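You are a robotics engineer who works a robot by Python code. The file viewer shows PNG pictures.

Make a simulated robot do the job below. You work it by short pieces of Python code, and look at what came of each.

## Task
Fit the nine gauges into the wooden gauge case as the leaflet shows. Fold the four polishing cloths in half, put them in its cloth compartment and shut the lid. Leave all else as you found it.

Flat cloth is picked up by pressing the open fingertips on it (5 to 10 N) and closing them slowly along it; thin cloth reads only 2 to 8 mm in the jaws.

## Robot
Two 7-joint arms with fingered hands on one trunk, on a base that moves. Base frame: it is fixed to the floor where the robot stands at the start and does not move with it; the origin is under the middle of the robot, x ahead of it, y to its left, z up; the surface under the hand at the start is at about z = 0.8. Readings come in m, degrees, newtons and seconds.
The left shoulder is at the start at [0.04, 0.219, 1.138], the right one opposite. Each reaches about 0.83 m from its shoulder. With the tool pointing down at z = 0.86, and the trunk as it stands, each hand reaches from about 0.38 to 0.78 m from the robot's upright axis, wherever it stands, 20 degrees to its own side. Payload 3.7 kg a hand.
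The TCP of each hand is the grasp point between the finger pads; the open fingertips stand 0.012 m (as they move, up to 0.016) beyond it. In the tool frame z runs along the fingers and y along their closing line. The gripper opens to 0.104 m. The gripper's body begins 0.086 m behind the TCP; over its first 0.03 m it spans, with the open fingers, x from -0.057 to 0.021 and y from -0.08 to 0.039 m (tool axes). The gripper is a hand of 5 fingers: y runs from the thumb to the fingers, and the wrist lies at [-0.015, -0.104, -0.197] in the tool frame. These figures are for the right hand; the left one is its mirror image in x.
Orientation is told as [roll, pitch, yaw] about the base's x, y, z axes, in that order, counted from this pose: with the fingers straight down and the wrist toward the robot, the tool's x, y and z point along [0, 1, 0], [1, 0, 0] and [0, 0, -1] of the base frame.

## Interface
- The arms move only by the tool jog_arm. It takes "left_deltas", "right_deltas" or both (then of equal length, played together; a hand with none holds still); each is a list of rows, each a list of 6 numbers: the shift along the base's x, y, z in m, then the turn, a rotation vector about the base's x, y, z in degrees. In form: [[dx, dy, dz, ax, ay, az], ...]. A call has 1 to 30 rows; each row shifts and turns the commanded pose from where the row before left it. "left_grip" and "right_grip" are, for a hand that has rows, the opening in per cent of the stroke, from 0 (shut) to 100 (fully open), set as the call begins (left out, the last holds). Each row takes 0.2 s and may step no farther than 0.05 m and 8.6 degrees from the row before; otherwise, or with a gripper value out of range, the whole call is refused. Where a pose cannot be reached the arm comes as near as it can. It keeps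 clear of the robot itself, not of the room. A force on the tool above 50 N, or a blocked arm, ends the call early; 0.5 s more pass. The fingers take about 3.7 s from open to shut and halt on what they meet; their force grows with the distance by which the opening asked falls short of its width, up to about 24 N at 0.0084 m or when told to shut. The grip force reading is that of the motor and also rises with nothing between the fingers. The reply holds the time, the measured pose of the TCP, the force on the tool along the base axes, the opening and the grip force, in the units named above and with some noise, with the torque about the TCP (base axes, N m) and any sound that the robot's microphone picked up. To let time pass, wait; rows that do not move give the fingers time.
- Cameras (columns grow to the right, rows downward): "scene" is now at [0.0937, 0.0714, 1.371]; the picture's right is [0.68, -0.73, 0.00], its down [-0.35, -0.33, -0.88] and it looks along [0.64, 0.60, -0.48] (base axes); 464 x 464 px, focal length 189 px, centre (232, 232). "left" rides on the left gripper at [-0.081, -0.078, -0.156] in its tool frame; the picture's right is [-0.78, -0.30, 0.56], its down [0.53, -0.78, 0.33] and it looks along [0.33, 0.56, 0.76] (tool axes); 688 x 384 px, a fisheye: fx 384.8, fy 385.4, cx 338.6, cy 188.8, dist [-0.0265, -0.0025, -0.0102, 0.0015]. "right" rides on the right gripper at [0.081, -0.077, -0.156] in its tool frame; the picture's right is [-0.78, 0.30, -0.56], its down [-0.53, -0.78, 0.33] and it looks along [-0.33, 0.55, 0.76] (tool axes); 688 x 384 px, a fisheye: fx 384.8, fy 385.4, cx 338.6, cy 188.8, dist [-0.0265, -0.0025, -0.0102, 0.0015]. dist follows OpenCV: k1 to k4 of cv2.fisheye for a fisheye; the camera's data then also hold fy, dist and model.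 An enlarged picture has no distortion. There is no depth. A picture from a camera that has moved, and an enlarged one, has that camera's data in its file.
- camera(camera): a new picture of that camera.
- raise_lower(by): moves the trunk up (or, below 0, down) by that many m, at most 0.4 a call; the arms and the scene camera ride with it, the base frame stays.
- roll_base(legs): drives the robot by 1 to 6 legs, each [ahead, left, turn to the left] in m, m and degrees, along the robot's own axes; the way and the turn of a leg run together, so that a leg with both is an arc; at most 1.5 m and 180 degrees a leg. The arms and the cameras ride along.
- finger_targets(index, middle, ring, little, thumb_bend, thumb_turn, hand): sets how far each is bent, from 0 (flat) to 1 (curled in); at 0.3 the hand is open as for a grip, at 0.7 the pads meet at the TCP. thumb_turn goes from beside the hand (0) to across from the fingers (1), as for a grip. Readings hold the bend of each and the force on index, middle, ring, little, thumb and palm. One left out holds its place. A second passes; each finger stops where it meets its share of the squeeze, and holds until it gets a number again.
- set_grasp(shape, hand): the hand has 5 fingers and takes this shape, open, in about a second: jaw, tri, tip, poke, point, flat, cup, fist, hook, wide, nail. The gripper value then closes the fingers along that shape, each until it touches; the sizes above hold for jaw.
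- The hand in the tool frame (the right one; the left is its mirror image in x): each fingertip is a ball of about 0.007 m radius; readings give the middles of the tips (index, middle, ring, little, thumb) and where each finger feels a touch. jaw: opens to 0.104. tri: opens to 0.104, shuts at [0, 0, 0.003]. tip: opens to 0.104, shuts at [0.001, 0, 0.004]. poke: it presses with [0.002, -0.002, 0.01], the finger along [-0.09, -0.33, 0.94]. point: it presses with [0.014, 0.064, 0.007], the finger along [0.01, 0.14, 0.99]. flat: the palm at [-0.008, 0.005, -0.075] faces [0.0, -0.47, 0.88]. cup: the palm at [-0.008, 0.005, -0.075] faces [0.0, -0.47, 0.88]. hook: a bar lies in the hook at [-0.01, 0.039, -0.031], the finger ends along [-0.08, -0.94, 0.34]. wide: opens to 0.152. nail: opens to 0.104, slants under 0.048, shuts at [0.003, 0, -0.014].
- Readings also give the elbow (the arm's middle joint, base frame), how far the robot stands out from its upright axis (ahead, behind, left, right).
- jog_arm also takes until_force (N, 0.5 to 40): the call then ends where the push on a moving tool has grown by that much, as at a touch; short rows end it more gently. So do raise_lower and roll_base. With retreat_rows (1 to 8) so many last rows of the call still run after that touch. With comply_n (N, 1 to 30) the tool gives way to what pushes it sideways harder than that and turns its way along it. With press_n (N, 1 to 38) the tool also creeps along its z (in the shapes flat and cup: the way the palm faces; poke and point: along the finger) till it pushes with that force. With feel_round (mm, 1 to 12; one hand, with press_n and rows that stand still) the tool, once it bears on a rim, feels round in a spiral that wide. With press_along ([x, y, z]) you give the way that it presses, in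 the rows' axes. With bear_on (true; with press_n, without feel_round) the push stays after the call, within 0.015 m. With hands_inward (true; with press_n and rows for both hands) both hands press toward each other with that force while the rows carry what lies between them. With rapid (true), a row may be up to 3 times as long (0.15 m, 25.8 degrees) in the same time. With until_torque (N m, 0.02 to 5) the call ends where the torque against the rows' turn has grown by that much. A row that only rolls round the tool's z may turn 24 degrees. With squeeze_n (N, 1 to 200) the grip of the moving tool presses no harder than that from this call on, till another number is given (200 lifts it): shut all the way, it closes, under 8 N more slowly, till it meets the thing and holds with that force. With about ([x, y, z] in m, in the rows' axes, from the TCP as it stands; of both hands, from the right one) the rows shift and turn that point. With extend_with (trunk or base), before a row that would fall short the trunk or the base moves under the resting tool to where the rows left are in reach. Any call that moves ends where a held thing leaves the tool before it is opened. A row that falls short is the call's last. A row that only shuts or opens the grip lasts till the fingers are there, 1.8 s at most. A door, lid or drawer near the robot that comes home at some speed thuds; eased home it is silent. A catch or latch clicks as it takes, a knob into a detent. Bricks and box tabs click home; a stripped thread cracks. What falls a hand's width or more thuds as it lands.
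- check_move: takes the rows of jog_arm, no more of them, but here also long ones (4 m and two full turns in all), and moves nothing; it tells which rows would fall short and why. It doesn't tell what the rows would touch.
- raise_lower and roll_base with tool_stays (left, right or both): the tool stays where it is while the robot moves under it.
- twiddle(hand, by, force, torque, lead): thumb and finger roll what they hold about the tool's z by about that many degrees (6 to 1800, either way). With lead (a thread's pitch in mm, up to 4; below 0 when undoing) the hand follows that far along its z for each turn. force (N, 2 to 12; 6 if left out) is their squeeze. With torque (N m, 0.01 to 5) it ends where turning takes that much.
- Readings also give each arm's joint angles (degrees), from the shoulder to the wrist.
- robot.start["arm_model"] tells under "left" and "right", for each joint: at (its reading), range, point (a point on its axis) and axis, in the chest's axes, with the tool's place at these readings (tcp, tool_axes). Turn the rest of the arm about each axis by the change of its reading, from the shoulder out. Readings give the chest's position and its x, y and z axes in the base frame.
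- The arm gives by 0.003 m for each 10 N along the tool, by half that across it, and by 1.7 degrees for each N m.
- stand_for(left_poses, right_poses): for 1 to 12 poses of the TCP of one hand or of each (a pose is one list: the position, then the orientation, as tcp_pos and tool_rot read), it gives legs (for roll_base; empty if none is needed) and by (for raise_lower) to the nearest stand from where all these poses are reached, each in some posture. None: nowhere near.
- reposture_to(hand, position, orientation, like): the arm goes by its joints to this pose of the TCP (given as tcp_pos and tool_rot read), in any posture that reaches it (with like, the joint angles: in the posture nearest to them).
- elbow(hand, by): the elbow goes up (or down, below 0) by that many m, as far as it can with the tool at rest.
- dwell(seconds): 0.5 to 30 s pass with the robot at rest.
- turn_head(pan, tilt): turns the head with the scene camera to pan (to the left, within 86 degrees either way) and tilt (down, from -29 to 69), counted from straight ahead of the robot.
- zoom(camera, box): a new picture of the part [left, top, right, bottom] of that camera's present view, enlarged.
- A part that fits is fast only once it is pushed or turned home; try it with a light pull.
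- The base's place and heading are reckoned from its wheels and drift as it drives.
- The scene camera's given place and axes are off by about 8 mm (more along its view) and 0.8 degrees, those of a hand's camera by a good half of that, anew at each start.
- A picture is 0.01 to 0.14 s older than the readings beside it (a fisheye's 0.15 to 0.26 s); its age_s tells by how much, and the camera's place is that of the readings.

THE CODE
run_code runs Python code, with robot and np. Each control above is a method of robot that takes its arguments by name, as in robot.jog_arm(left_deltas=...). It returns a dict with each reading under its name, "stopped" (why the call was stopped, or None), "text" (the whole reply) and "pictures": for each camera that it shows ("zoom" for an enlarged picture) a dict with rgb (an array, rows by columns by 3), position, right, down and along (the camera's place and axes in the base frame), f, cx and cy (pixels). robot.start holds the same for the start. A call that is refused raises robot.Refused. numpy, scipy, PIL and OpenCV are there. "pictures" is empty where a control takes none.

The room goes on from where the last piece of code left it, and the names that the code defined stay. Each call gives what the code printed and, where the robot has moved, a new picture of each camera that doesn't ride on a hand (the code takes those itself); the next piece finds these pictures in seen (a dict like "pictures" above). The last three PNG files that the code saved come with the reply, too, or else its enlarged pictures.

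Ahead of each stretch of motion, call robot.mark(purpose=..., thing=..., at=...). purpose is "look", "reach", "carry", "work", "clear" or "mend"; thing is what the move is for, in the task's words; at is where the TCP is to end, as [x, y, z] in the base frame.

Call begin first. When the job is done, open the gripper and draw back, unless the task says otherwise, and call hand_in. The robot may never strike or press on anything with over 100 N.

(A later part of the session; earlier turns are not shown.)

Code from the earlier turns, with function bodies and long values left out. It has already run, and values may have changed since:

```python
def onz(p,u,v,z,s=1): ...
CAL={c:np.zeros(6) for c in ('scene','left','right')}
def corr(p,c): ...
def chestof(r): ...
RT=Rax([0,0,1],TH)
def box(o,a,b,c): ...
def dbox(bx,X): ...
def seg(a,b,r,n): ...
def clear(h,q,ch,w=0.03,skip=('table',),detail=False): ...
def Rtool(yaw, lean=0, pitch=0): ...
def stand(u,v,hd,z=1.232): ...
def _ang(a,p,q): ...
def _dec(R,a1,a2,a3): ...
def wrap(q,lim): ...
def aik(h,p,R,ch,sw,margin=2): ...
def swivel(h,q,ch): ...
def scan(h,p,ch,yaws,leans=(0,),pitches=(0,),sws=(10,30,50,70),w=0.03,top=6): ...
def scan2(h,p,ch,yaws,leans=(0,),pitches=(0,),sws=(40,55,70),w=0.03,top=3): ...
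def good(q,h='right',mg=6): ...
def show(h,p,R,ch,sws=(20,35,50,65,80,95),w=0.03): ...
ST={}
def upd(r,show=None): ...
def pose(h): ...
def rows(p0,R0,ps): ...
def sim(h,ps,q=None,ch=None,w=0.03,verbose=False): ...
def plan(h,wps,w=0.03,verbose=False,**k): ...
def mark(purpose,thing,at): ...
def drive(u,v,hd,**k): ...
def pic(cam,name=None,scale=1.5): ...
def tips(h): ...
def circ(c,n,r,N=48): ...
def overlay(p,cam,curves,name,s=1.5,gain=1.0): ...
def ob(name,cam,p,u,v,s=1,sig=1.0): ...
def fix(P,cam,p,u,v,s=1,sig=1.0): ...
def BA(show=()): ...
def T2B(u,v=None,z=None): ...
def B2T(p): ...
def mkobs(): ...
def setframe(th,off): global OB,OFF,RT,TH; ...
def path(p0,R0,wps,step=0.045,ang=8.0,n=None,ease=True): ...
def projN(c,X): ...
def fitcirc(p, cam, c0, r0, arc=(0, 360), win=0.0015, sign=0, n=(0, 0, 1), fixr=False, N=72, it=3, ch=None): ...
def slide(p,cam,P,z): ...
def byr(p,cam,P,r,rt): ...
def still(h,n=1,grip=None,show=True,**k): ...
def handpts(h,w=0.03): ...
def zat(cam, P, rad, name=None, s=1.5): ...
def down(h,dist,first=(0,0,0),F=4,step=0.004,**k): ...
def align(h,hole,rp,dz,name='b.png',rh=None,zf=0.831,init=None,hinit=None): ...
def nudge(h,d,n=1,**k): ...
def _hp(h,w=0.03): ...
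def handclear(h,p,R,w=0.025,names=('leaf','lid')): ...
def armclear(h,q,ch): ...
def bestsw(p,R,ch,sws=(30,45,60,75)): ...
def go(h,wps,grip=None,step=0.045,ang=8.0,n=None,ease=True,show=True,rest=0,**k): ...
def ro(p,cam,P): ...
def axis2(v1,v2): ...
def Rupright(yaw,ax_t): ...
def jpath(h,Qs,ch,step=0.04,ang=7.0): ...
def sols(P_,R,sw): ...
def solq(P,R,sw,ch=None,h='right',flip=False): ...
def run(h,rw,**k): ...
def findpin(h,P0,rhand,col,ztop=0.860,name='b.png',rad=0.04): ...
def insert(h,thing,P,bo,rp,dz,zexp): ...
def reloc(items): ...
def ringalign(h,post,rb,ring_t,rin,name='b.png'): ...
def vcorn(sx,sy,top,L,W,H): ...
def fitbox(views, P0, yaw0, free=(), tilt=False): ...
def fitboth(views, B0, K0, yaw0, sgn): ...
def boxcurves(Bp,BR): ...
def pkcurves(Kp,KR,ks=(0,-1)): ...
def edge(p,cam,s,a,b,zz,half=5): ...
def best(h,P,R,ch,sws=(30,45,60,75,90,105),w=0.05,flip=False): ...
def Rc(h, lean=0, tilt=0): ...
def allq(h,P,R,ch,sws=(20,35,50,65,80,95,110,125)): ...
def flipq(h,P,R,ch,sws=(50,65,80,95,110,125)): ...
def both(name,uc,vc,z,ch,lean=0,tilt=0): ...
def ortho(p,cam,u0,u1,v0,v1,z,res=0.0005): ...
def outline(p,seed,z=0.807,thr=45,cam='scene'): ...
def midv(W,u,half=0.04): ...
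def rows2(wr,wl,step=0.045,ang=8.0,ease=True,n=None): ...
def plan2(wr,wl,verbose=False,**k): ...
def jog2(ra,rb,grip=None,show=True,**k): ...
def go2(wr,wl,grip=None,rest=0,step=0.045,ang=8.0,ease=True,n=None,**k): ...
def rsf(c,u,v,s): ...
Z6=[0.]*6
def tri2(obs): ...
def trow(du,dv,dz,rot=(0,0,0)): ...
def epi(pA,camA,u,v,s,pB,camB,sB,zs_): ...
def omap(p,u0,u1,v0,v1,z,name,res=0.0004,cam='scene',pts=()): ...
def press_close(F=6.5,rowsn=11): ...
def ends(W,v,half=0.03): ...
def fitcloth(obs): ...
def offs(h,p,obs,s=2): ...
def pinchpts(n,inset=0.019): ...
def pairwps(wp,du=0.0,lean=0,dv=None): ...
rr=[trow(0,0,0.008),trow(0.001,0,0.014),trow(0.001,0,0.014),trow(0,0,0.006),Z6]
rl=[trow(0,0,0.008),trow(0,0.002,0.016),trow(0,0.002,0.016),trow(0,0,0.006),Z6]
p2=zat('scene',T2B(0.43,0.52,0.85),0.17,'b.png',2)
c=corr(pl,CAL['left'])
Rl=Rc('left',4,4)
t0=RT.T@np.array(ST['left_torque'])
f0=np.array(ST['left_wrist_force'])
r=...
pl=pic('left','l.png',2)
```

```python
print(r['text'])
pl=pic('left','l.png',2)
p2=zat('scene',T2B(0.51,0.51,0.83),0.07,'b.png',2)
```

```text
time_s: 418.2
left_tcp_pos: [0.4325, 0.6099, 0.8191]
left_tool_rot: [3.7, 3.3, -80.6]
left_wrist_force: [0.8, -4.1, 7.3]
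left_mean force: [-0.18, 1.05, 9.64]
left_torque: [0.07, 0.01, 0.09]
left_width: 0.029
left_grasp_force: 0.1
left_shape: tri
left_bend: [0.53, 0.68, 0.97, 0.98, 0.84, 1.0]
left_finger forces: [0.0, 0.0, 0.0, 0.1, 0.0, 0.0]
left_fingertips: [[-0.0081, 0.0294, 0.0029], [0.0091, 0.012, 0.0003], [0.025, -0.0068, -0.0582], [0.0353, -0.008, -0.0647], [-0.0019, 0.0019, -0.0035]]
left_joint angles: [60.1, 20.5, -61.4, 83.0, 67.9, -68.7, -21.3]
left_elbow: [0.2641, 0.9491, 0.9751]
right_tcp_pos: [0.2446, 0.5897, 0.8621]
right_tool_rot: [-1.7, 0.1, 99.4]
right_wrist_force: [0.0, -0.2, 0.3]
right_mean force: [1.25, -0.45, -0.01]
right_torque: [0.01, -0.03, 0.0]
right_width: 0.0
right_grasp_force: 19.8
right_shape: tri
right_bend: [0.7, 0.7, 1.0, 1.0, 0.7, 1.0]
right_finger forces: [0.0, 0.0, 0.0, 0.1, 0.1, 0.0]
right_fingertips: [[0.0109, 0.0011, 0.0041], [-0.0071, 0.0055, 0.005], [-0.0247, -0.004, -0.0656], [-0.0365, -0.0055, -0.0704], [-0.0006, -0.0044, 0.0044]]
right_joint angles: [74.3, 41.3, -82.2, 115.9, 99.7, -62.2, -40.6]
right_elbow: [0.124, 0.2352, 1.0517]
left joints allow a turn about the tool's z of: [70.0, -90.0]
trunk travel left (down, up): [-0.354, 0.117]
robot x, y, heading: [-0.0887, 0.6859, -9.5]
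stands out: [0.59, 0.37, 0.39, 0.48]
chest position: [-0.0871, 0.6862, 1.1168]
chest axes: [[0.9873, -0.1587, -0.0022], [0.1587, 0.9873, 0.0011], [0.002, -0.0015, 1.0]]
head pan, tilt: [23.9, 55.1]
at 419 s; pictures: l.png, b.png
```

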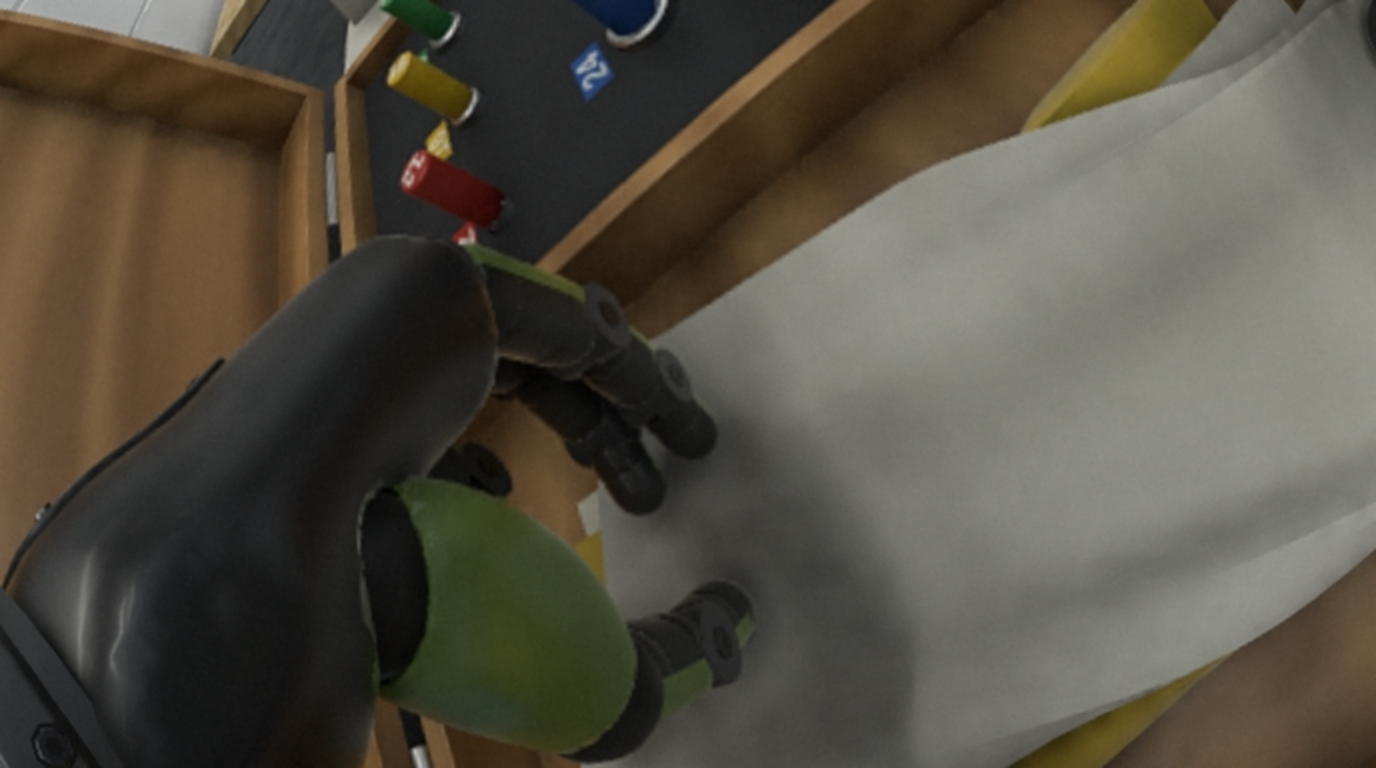

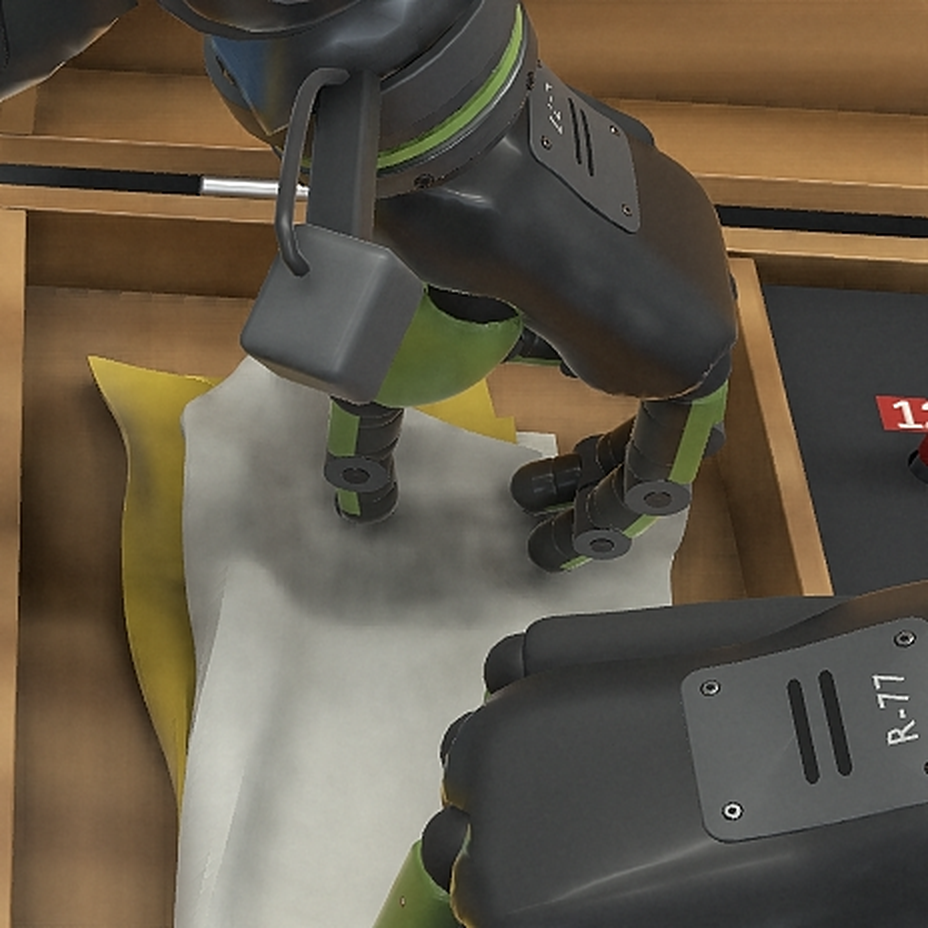

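```python
c=corr(pl,CAL['left'])
for n,a,z in [('hem',(655,340),0.816),('hem2',(800,250),0.817),('edge',(600,500),0.817),('edge2',(605,580),0.82)]:
    print('L',n,B2T(onz(c,*a,z,2)).round(4))
mark('mend','white polishing cloth',T2B(0.503,0.495,0.82))
Rl=Rc('left',4,3)
go('left',[(T2B(0.505,0.514,0.834),Rl),(T2B(0.503,0.497,0.835),Rl),(T2B(0.503,0.495,0.824),Rl)],step=0.012,ang=5,rest=1)
print(ST['left_fingertips'])
t0=RT.T@np.array(ST['left_torque']);f0=np.array(ST['left_wrist_force'])
for i in range(3):
    r=still('left',4 if i==0 else 2,press_n=8.5,show=False)
    if ST['left_wrist_force'][2]>6.5: break
upd(r,'l');print(r.get('left_touch'))
print('dT',RT.T@np.array(ST['left_torque'])-t0,'dF',np.array(ST['left_wrist_force'])-f0,[B2T(t).round(4).tolist() for t in tips('left')[[0,1,4]]])
pl=pic('left','l.png',2)
p2=zat('scene',T2B(0.51,0.51,0.83),0.07,'b.png',2)
```

```text
L hem [0.494  0.4647 0.816 ]
L hem2 [0.4485 0.4709 0.817 ]
L edge [0.5261 0.4951 0.817 ]
L edge2 [0.5304 0.5164 0.82  ]
left T [0.5029 0.4991 0.8204] rot [4.0, 3.6, -80.5] F [0.2, -0.6, 1.6] w 0.032 gf 0.1 ff [0.0, 0.0, 0.0, 0.0, 0.1, 0.0] q [61.0, 17.5, -62.1, 80.8, 66.4, -68.9, -20.3] sw 121
>> None ["left joints allow a turn about the tool's z of: [70.0, -80.0]"]
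[[-0.009, 0.0239, 0.0044], [0.009, 0.0238, 0.0039], [0.0242, -0.0069, -0.0551], [0.036, -0.008, -0.062], [0.0, -0.0251, 0.0024]]
>> None ["left joints allow a turn about the tool's z of: [70.0, -80.0]"]
left T [0.5027 0.4979 0.8187] rot [3.9, 3.2, -80.6] F [-2.4, -1.0, 7.2] w 0.033 gf 0.1 ff [0.0, 0.1, 0.0, 0.0, 0.0, 0.0] q [60.7, 17.4, -61.9, 80.5, 66.6, -68.4, -20.8] sw 121
>> None ["left joints allow a turn about the tool's z of: [70.0, -80.0]"]
None
dT [-0.0986  0.0166 -0.02  ] dF [-2.6 -0.4  5.6] [[0.4948, 0.4752, 0.8128], [0.5119, 0.4743, 0.8141], [0.5029, 0.5231, 0.8177]]
at 421 s; pictures: scene, l.png, b.png
```

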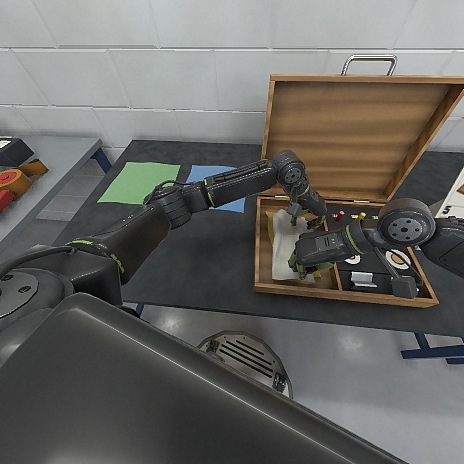

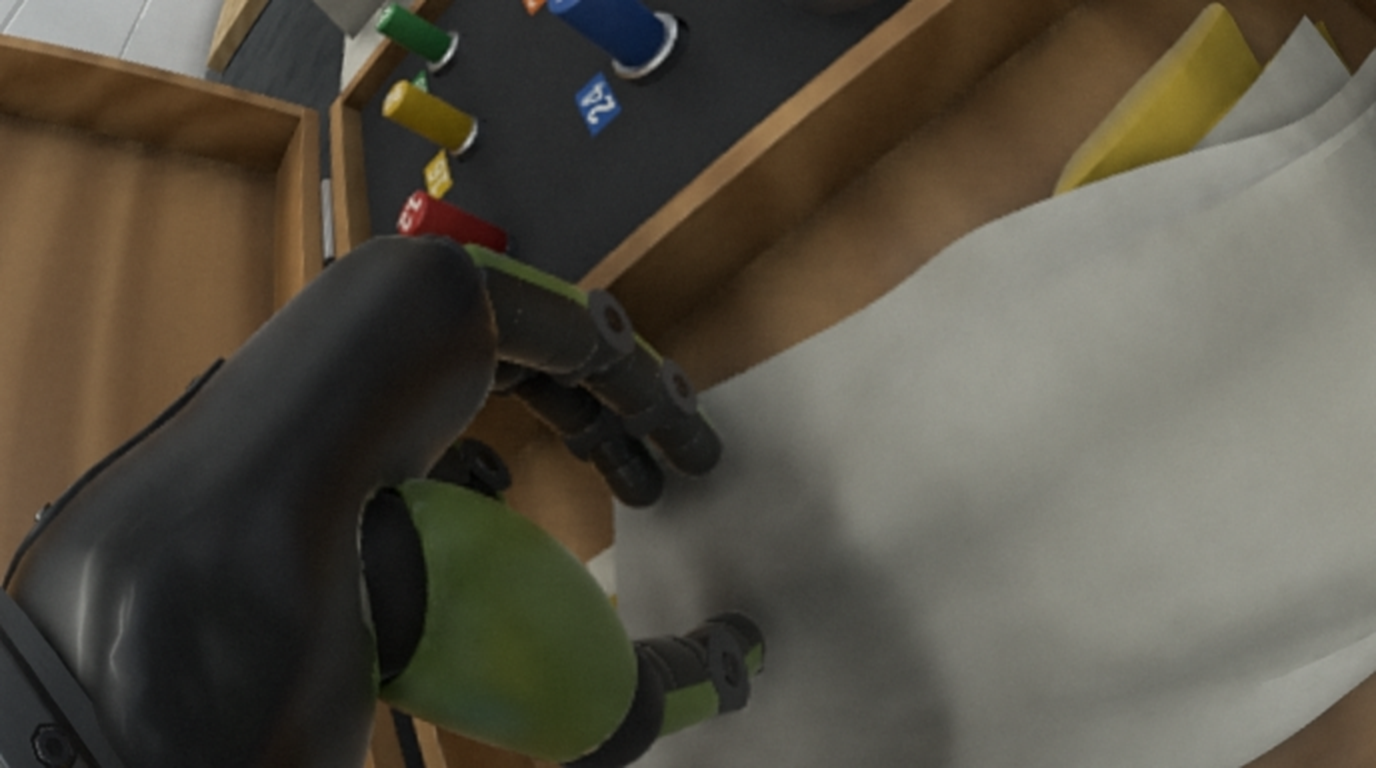

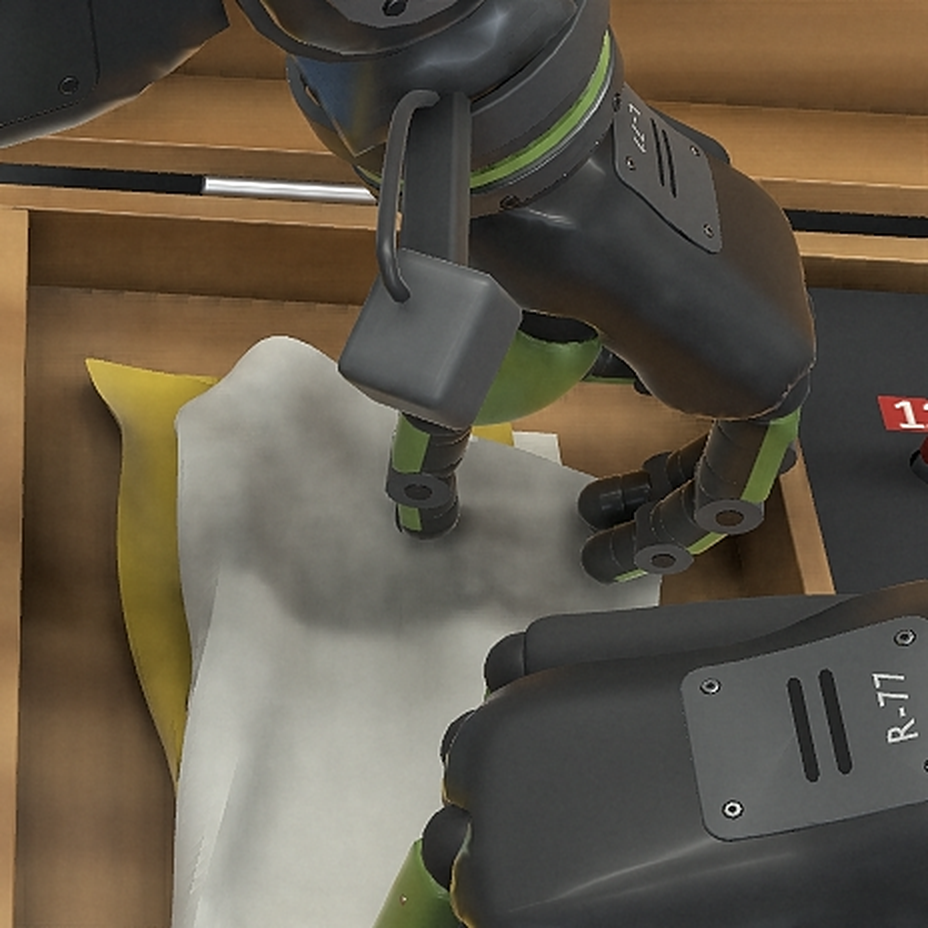

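```python
mark('mend','white polishing cloth',T2B(0.503,0.497,0.819))
r=upd(robot.jog_arm(left_deltas=[trow(0,0,0,(-0.8,0,0))]*2+[Z6]*7,left_grip=0,press_n=8.5),'l')
print(np.array(ST['left_fingertips'])[[0,1,4]].tolist())
pl=pic('left','l.png',2)
p2=zat('scene',T2B(0.51,0.51,0.83),0.07,'b.png',2)
```

```text
left T [0.5037 0.4981 0.8171] rot [4.0, 1.7, -80.1] F [1.0, -2.2, 6.9] w 0.0017 gf 23.8 ff [0.0, 0.0, 0.0, 0.0, 0.1, 0.1] q [59.7, 18.2, -61.3, 81.3, 66.4, -66.9, -20.8] sw 122
>> None ["left joints allow a turn about the tool's z of: [70.0, -80.0]"]
[[-0.009, 0.0171, 0.0031], [0.0097, -0.0095, -0.0032], [-0.0012, 0.0143, -0.0037]]
at 424 s; pictures: scene, l.png, b.png
```

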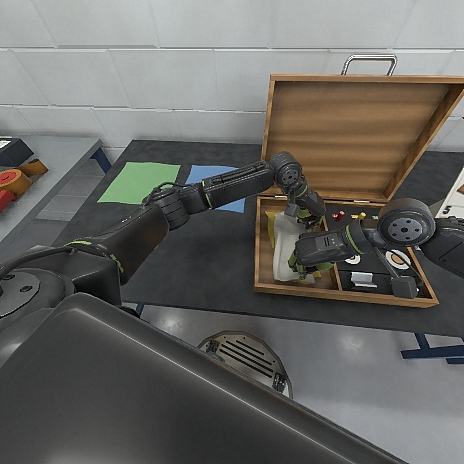

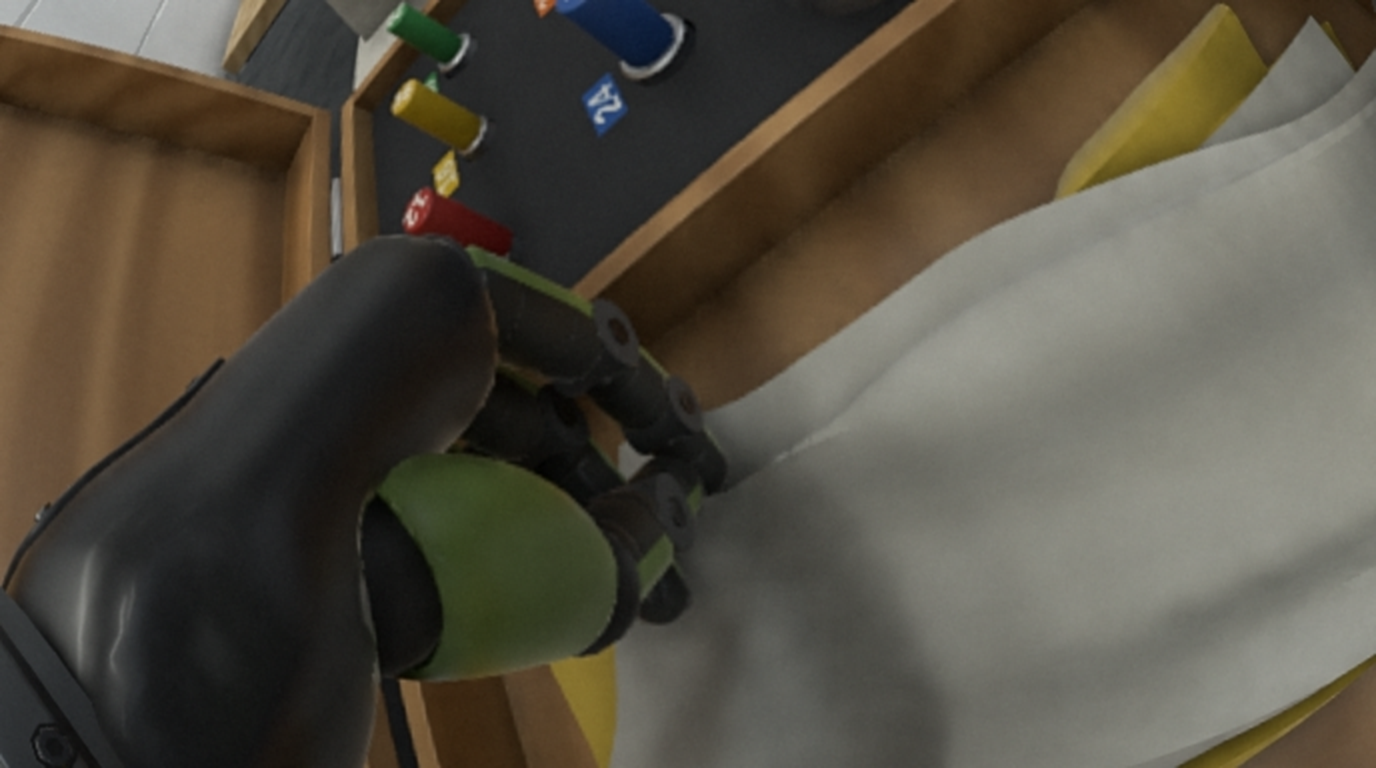

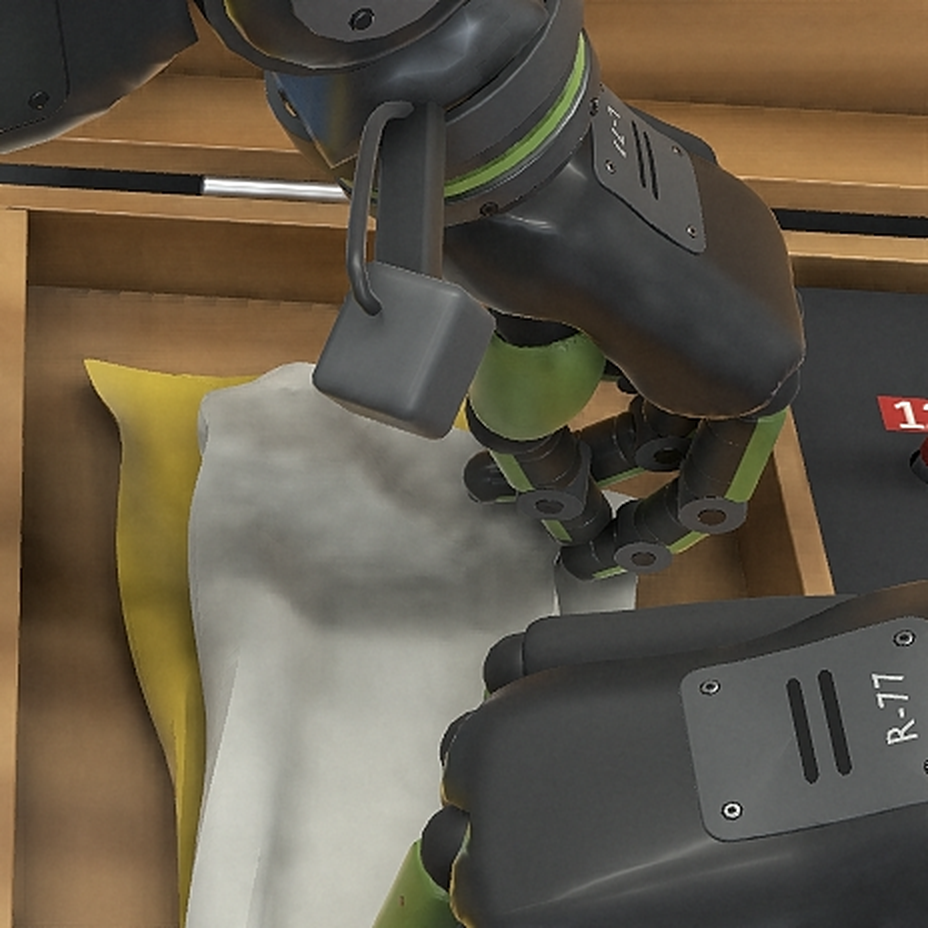

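```python
mark('mend','white polishing cloth',T2B(0.503,0.505,0.855))
r=upd(robot.jog_arm(left_deltas=[trow(0,0,0.008),trow(0,0.003,0.014),trow(0,0.003,0.012),Z6]),'l')
print(np.array(ST['left_fingertips'])[[0,1,4]].tolist())
pl=pic('left','l.png',2)
p2=zat('scene',T2B(0.51,0.51,0.83),0.09,'b.png',2)
```

```text
left T [0.5028 0.5046 0.8456] rot [3.9, 2.1, -80.5] F [0.0, -0.2, 1.4] w 0.002 gf 24.0 ff [0.0, 0.0, 0.0, 0.1, 0.0, 0.0] q [62.1, 19.2, -60.1, 83.8, 68.1, -70.5, -19.5] sw 122
>> stopped in row 3 (left hand): the held thing left the tool; the commanded pose is now the measured one ["left joints allow a turn about the tool's z of: [70.0, -90.0]", 'stopped in row 3 (left hand): the held thing left the tool; the commanded pose is now the measured one']
[[-0.009, 0.0171, 0.0031], [0.0097, -0.0095, -0.0032], [-0.0012, 0.0143, -0.0037]]
at 425 s; pictures: scene, l.png, b.png
```

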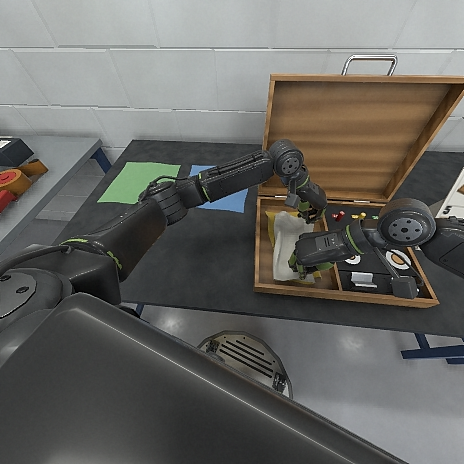

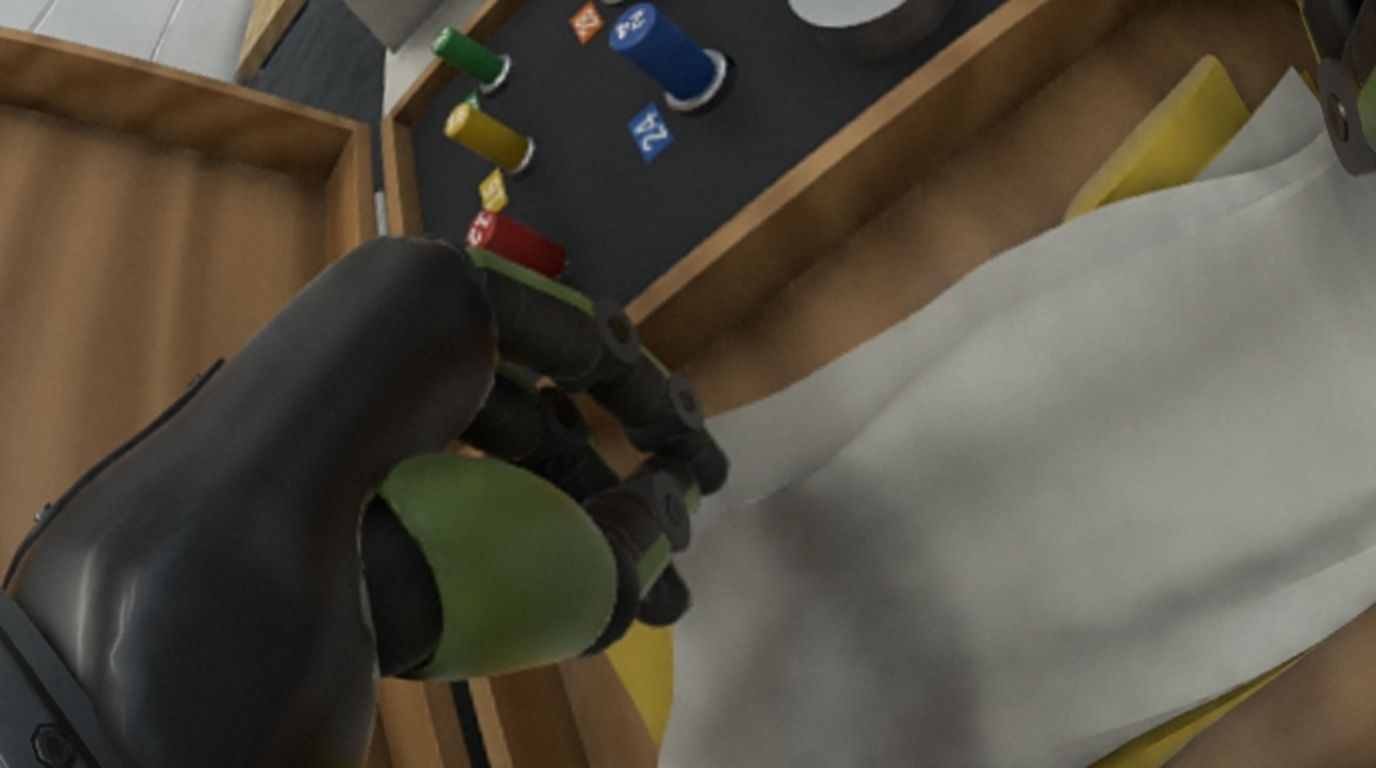

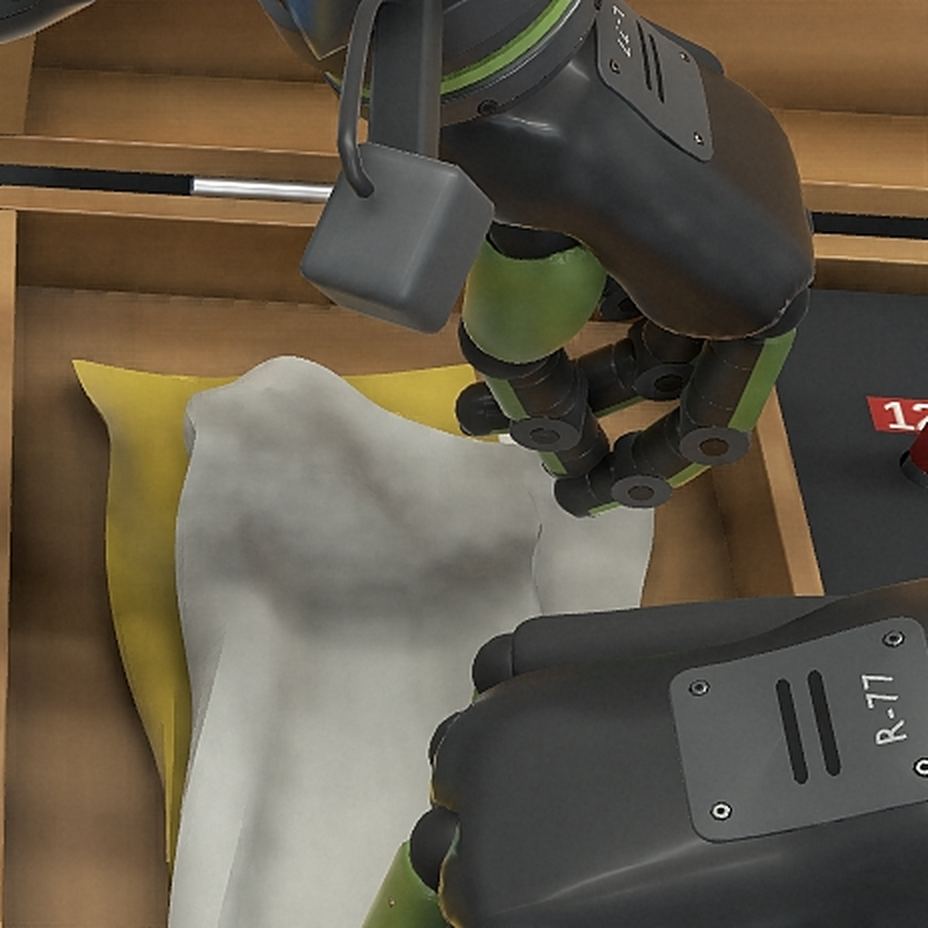

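```python
mark('mend','white polishing cloth',T2B(0.503,0.5,0.82))
Rl=Rc('left',1,-1)
go('left',[(T2B(0.503,0.5,0.842),Rl)],grip=35,n=4,rest=4)
if ST['left_fingertips'][4][1]>-0.022: still('left',3)
print(np.array(ST['left_fingertips'])[[0,1,4]].tolist())
pl=pic('left','l.png',2)
p2=zat('scene',T2B(0.51,0.51,0.83),0.09,'b.png',2)
```

```text
left T [0.5031 0.5003 0.8425] rot [1.0, -1.1, -80.5] F [-0.4, -0.2, 1.5] w 0.038 gf 0.1 ff [0.1, 0.0, 0.1, 0.0, 0.1, 0.0] q [60.4, 19.2, -58.2, 82.0, 71.1, -68.5, -21.9] sw 123
>> None ["left joints allow a turn about the tool's z of: [70.0, -100.0]"]
[[-0.0077, 0.0248, 0.0033], [0.008, 0.0255, 0.0044], [-0.0003, -0.0266, 0.0035]]
at 427 s; pictures: scene, l.png, b.png
```

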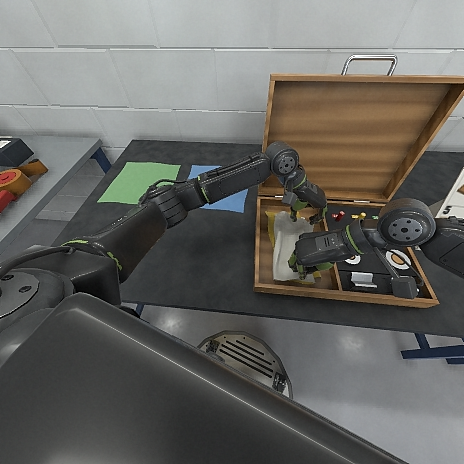

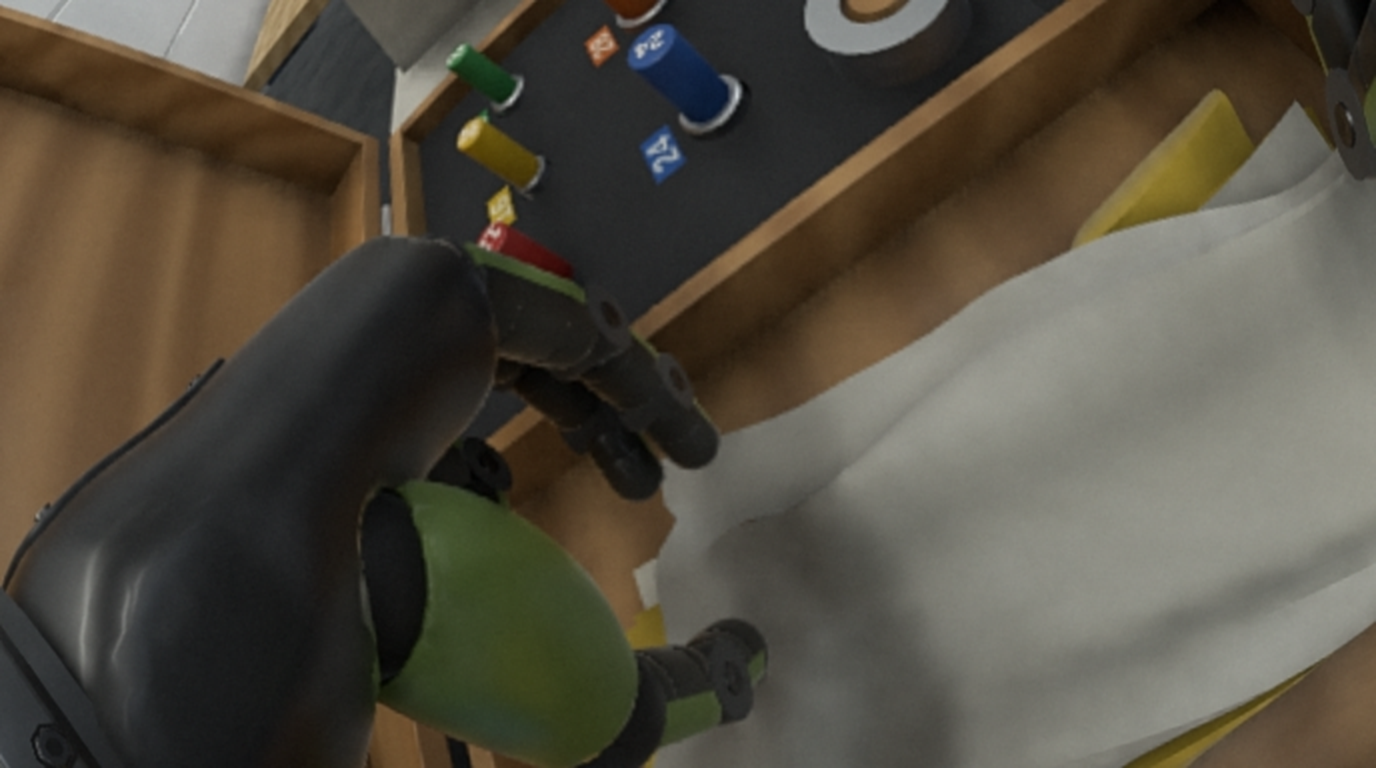

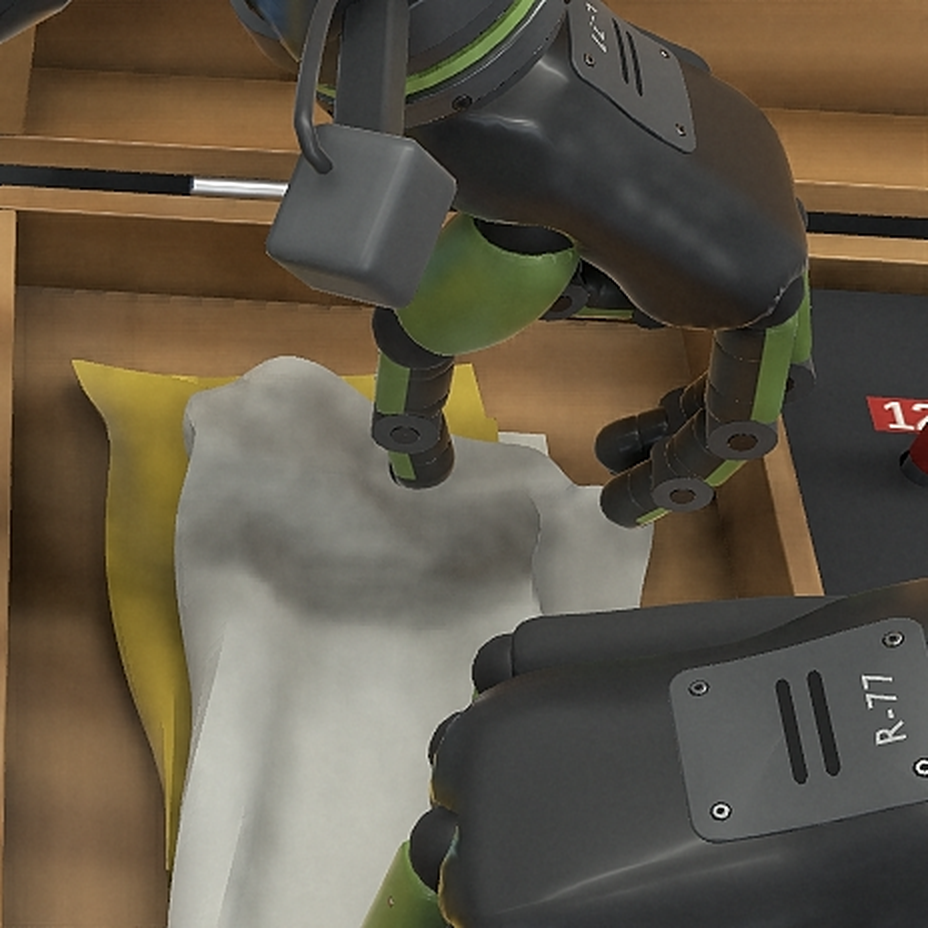

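```python
mark('mend','white polishing cloth',T2B(0.499,0.505,0.819))
go('left',[(T2B(0.499,0.4985,0.822),Rc('left',1,-1))],step=0.009,rest=1)
t0=RT.T@np.array(ST['left_torque']);f0=np.array(ST['left_wrist_force'])
for i in range(3):
    r=still('left',4 if i==0 else 2,press_n=8,show=False)
    if ST['left_wrist_force'][2]>6.2: break
upd(r,'l');print(r.get('left_touch'))
print('dT',RT.T@np.array(ST['left_torque'])-t0,'dF',np.array(ST['left_wrist_force'])-f0,[B2T(t).round(4).tolist() for t in tips('left')[[0,1,4]]])
pl0=pic('left','a.png',2)
```

```text
left T [0.4987 0.4997 0.8214] rot [1.0, -1.0, -80.5] F [-0.1, -0.6, 1.5] w 0.038 gf 0.0 ff [0.0, 0.1, 0.0, 0.0, 0.0, 0.0] q [58.3, 19.1, -59.0, 81.7, 69.8, -66.6, -22.5] sw 123
>> None ["left joints allow a turn about the tool's z of: [70.0, -90.0]"]
>> None ["left joints allow a turn about the tool's z of: [70.0, -90.0]"]
>> None ["left joints allow a turn about the tool's z of: [70.0, -90.0]"]
left T [0.4998 0.4997 0.8166] rot [1.1, -0.8, -80.5] F [-1.0, 1.2, 6.6] w 0.0337 gf 1.7 ff [0.0, 0.1, 0.0, 0.1, 0.0, 0.0] q [58.1, 18.8, -59.2, 80.9, 69.5, -66.3, -23.0] sw 123
>> None ["left joints allow a turn about the tool's z of: [70.0, -90.0]"]
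None
dT [ 0.1265 -0.0314  0.04  ] dF [-0.9  1.8  5.1] [[0.4921, 0.4792, 0.8136], [0.5088, 0.477, 0.8136], [0.4998, 0.5216, 0.8136]]
at 430 s; pictures: scene, a.png
```

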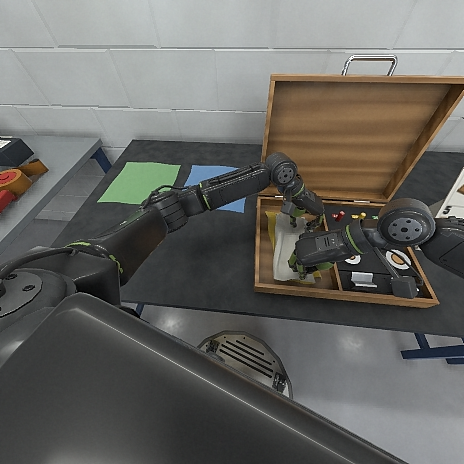

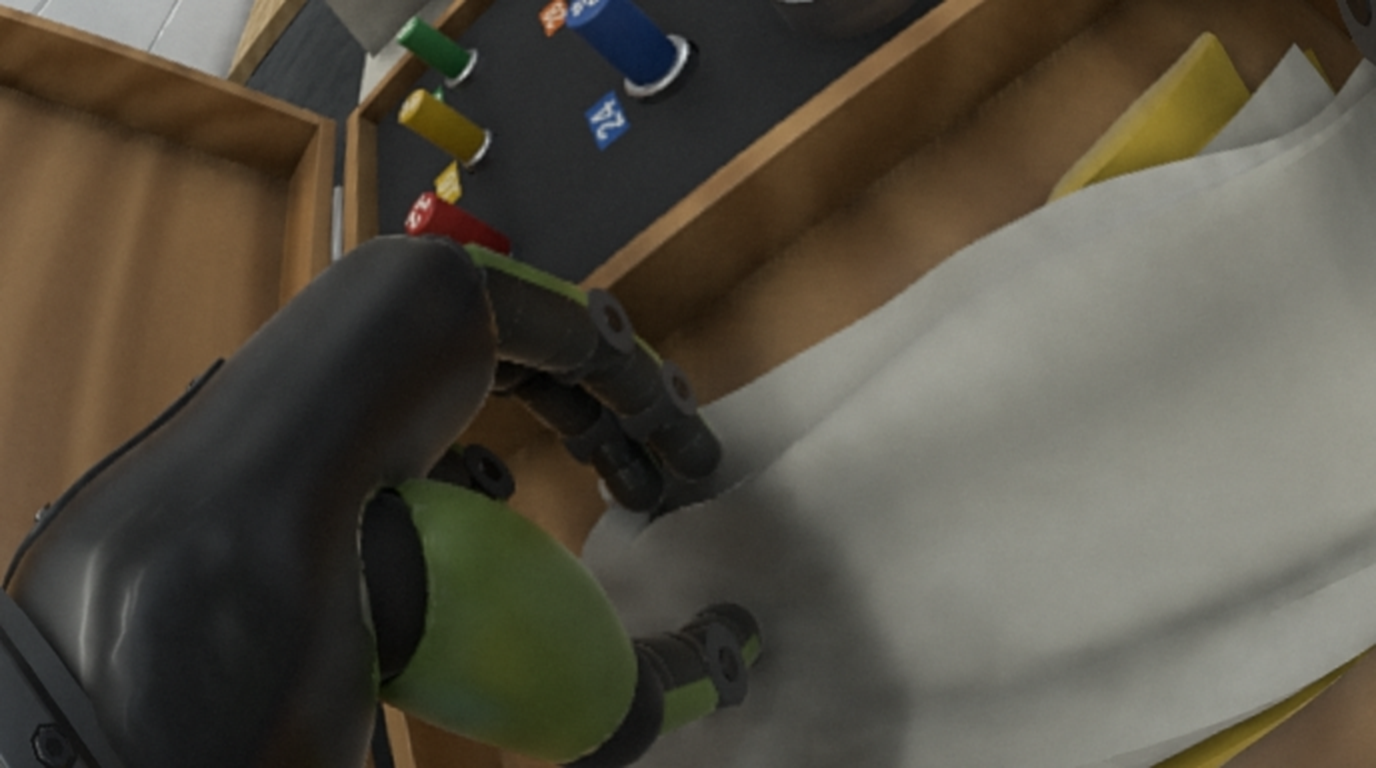

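```python
r=upd(robot.jog_arm(left_deltas=[trow(0,0,0,(0.75,0,0))]*2+[Z6],press_n=8),'l')
print('dT',RT.T@np.array(ST['left_torque'])-t0,'dF',np.array(ST['left_wrist_force'])-f0)
r=upd(robot.jog_arm(left_deltas=[Z6]*9,left_grip=0,press_n=8),'l')
print(np.array(ST['left_fingertips'])[[0,1,4]].tolist())
pl=pic('left','l.png',2)
p2=zat('scene',T2B(0.51,0.51,0.83),0.07,'b.png',2)
```

```text
left T [0.4992 0.4975 0.8174] rot [1.1, 0.2, -80.5] F [0.4, -0.5, 7.1] w 0.0277 gf 0.6 ff [0.0, 0.0, 0.1, 0.0, 0.0, 0.0] q [58.8, 18.1, -59.6, 80.3, 69.3, -67.1, -22.5] sw 123
>> None ["left joints allow a turn about the tool's z of: [70.0, -90.0]"]
dT [-0.0689  0.0725 -0.01  ] dF [0.5 0.1 5.6]
left T [0.4984 0.4981 0.8178] rot [1.1, 0.2, -80.5] F [-1.2, -0.8, 8.7] w 0.004 gf 23.5 ff [0.0, 0.0, 0.0, 0.1, 0.1, 0.0] q [58.7, 18.2, -59.6, 80.5, 69.3, -67.2, -22.4] sw 123
>> None ["left joints allow a turn about the tool's z of: [70.0, -90.0]"]
[[-0.007, 0.0103, 0.0035], [0.0093, 0.0062, 0.0018], [-0.0018, -0.0015, 0.0]]
at 434 s; pictures: scene, l.png, b.png
```

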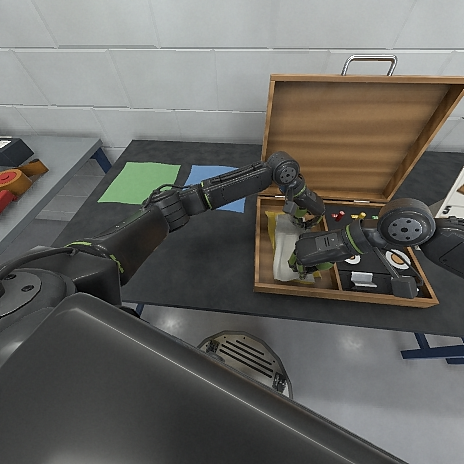

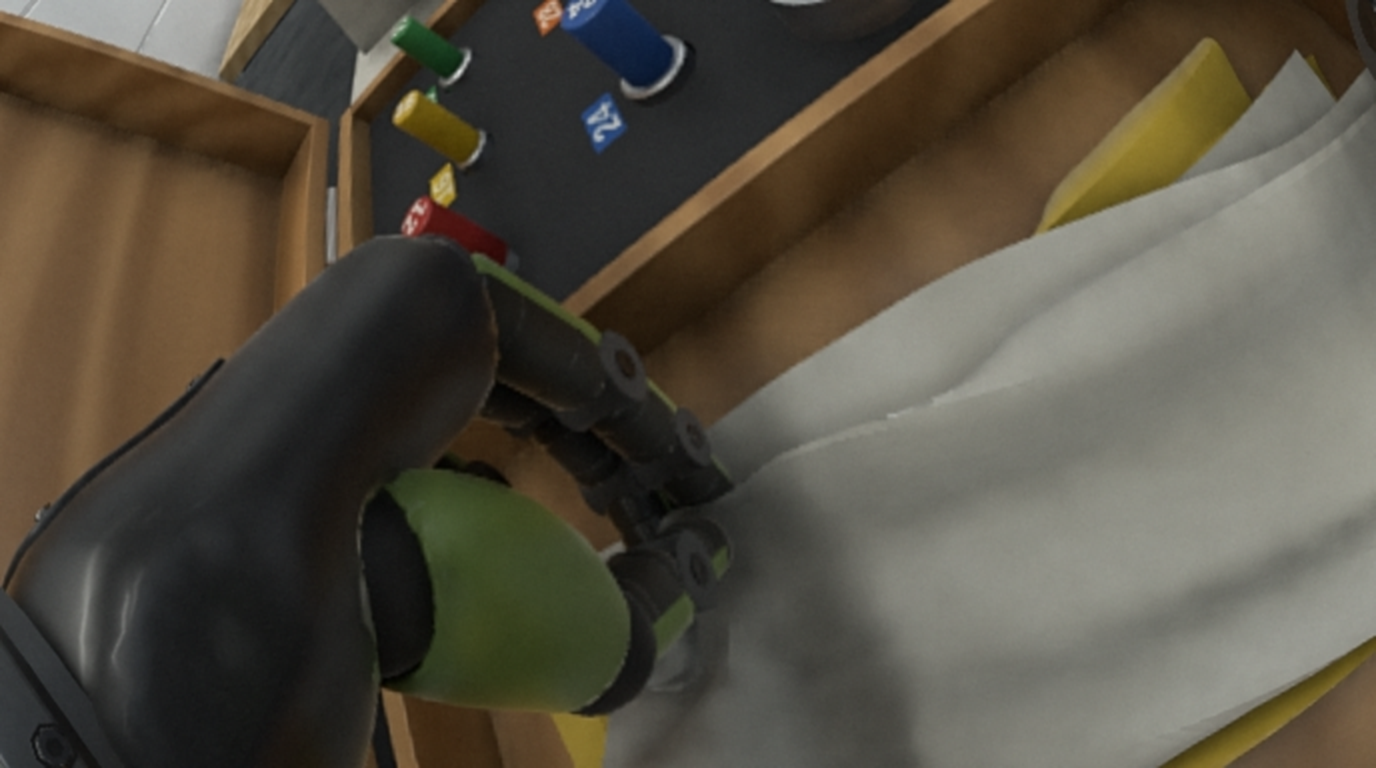

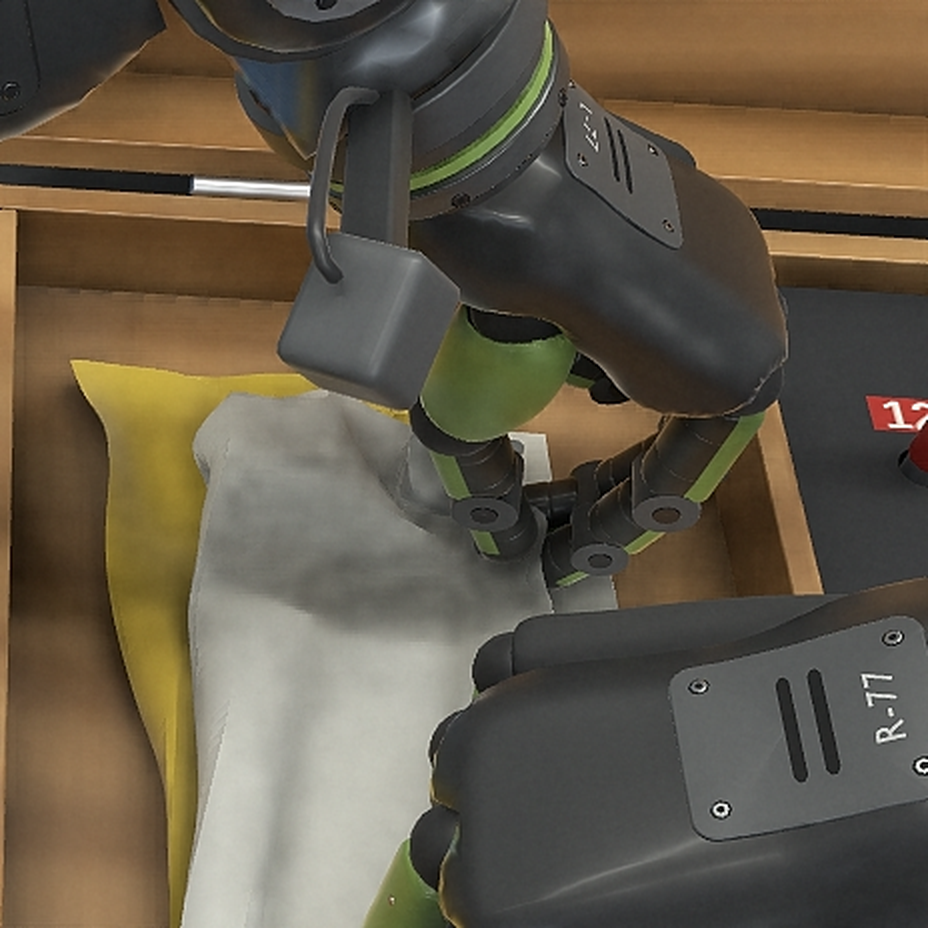

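```python
mark('mend','white polishing cloth',T2B(0.322,0.53,0.93))
wr=[(T2B(0.316,0.528,0.868),Rc('right',2,0)),(T2B(0.322,0.53,0.93),Rc('right',3,0))]
wl=[(T2B(0.503,0.51,0.86),Rc('left',2,0)),(T2B(0.516,0.53,0.925),Rc('left',5,0))]
go2(wr,wl,step=0.018,ang=5,rest=1)
print(np.array(ST['right_fingertips'])[[0,1,4]].tolist(),np.array(ST['left_fingertips'])[[0,1,4]].tolist())
pr=pic('right','r.png',2)
pl=pic('left','l.png',2)
p2=zat('scene',T2B(0.43,0.52,0.87),0.18,'b.png',2)
```

```text
right T [0.3229 0.5301 0.9302] rot [-2.7, -0.1, 99.5] F [0.5, -0.3, 0.3] w 0.0 gf 19.8 ff [0.1, 0.0, 0.0, 0.1, 0.1, 0.0] q [80.7, 40.4, -76.5, 116.3, 105.9, -67.7, -36.9] sw 100
left T [0.5165 0.5315 0.9208] rot [4.7, 0.4, -80.5] F [-0.3, -0.3, 1.5] w 0.0043 gf 24.2 ff [0.0, 0.1, 0.0, 0.1, 0.0, 0.1] q [67.2, 23.1, -54.6, 87.8, 73.4, -77.2, -19.2] sw 123
>> None ["left joints allow a turn about the tool's z of: [90.0, -200.0]", "right joints allow a turn about the tool's z of: [170.0, -160.0]"]
[[0.0109, 0.0011, 0.0041], [-0.0071, 0.0055, 0.005], [-0.0006, -0.0044, 0.0044]] [[-0.0045, 0.0103, 0.0034], [0.0108, 0.0047, 0.0022], [-0.0009, -0.0019, 0.0001]]
at 440 s; pictures: scene, r.png, l.png, b.png
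```

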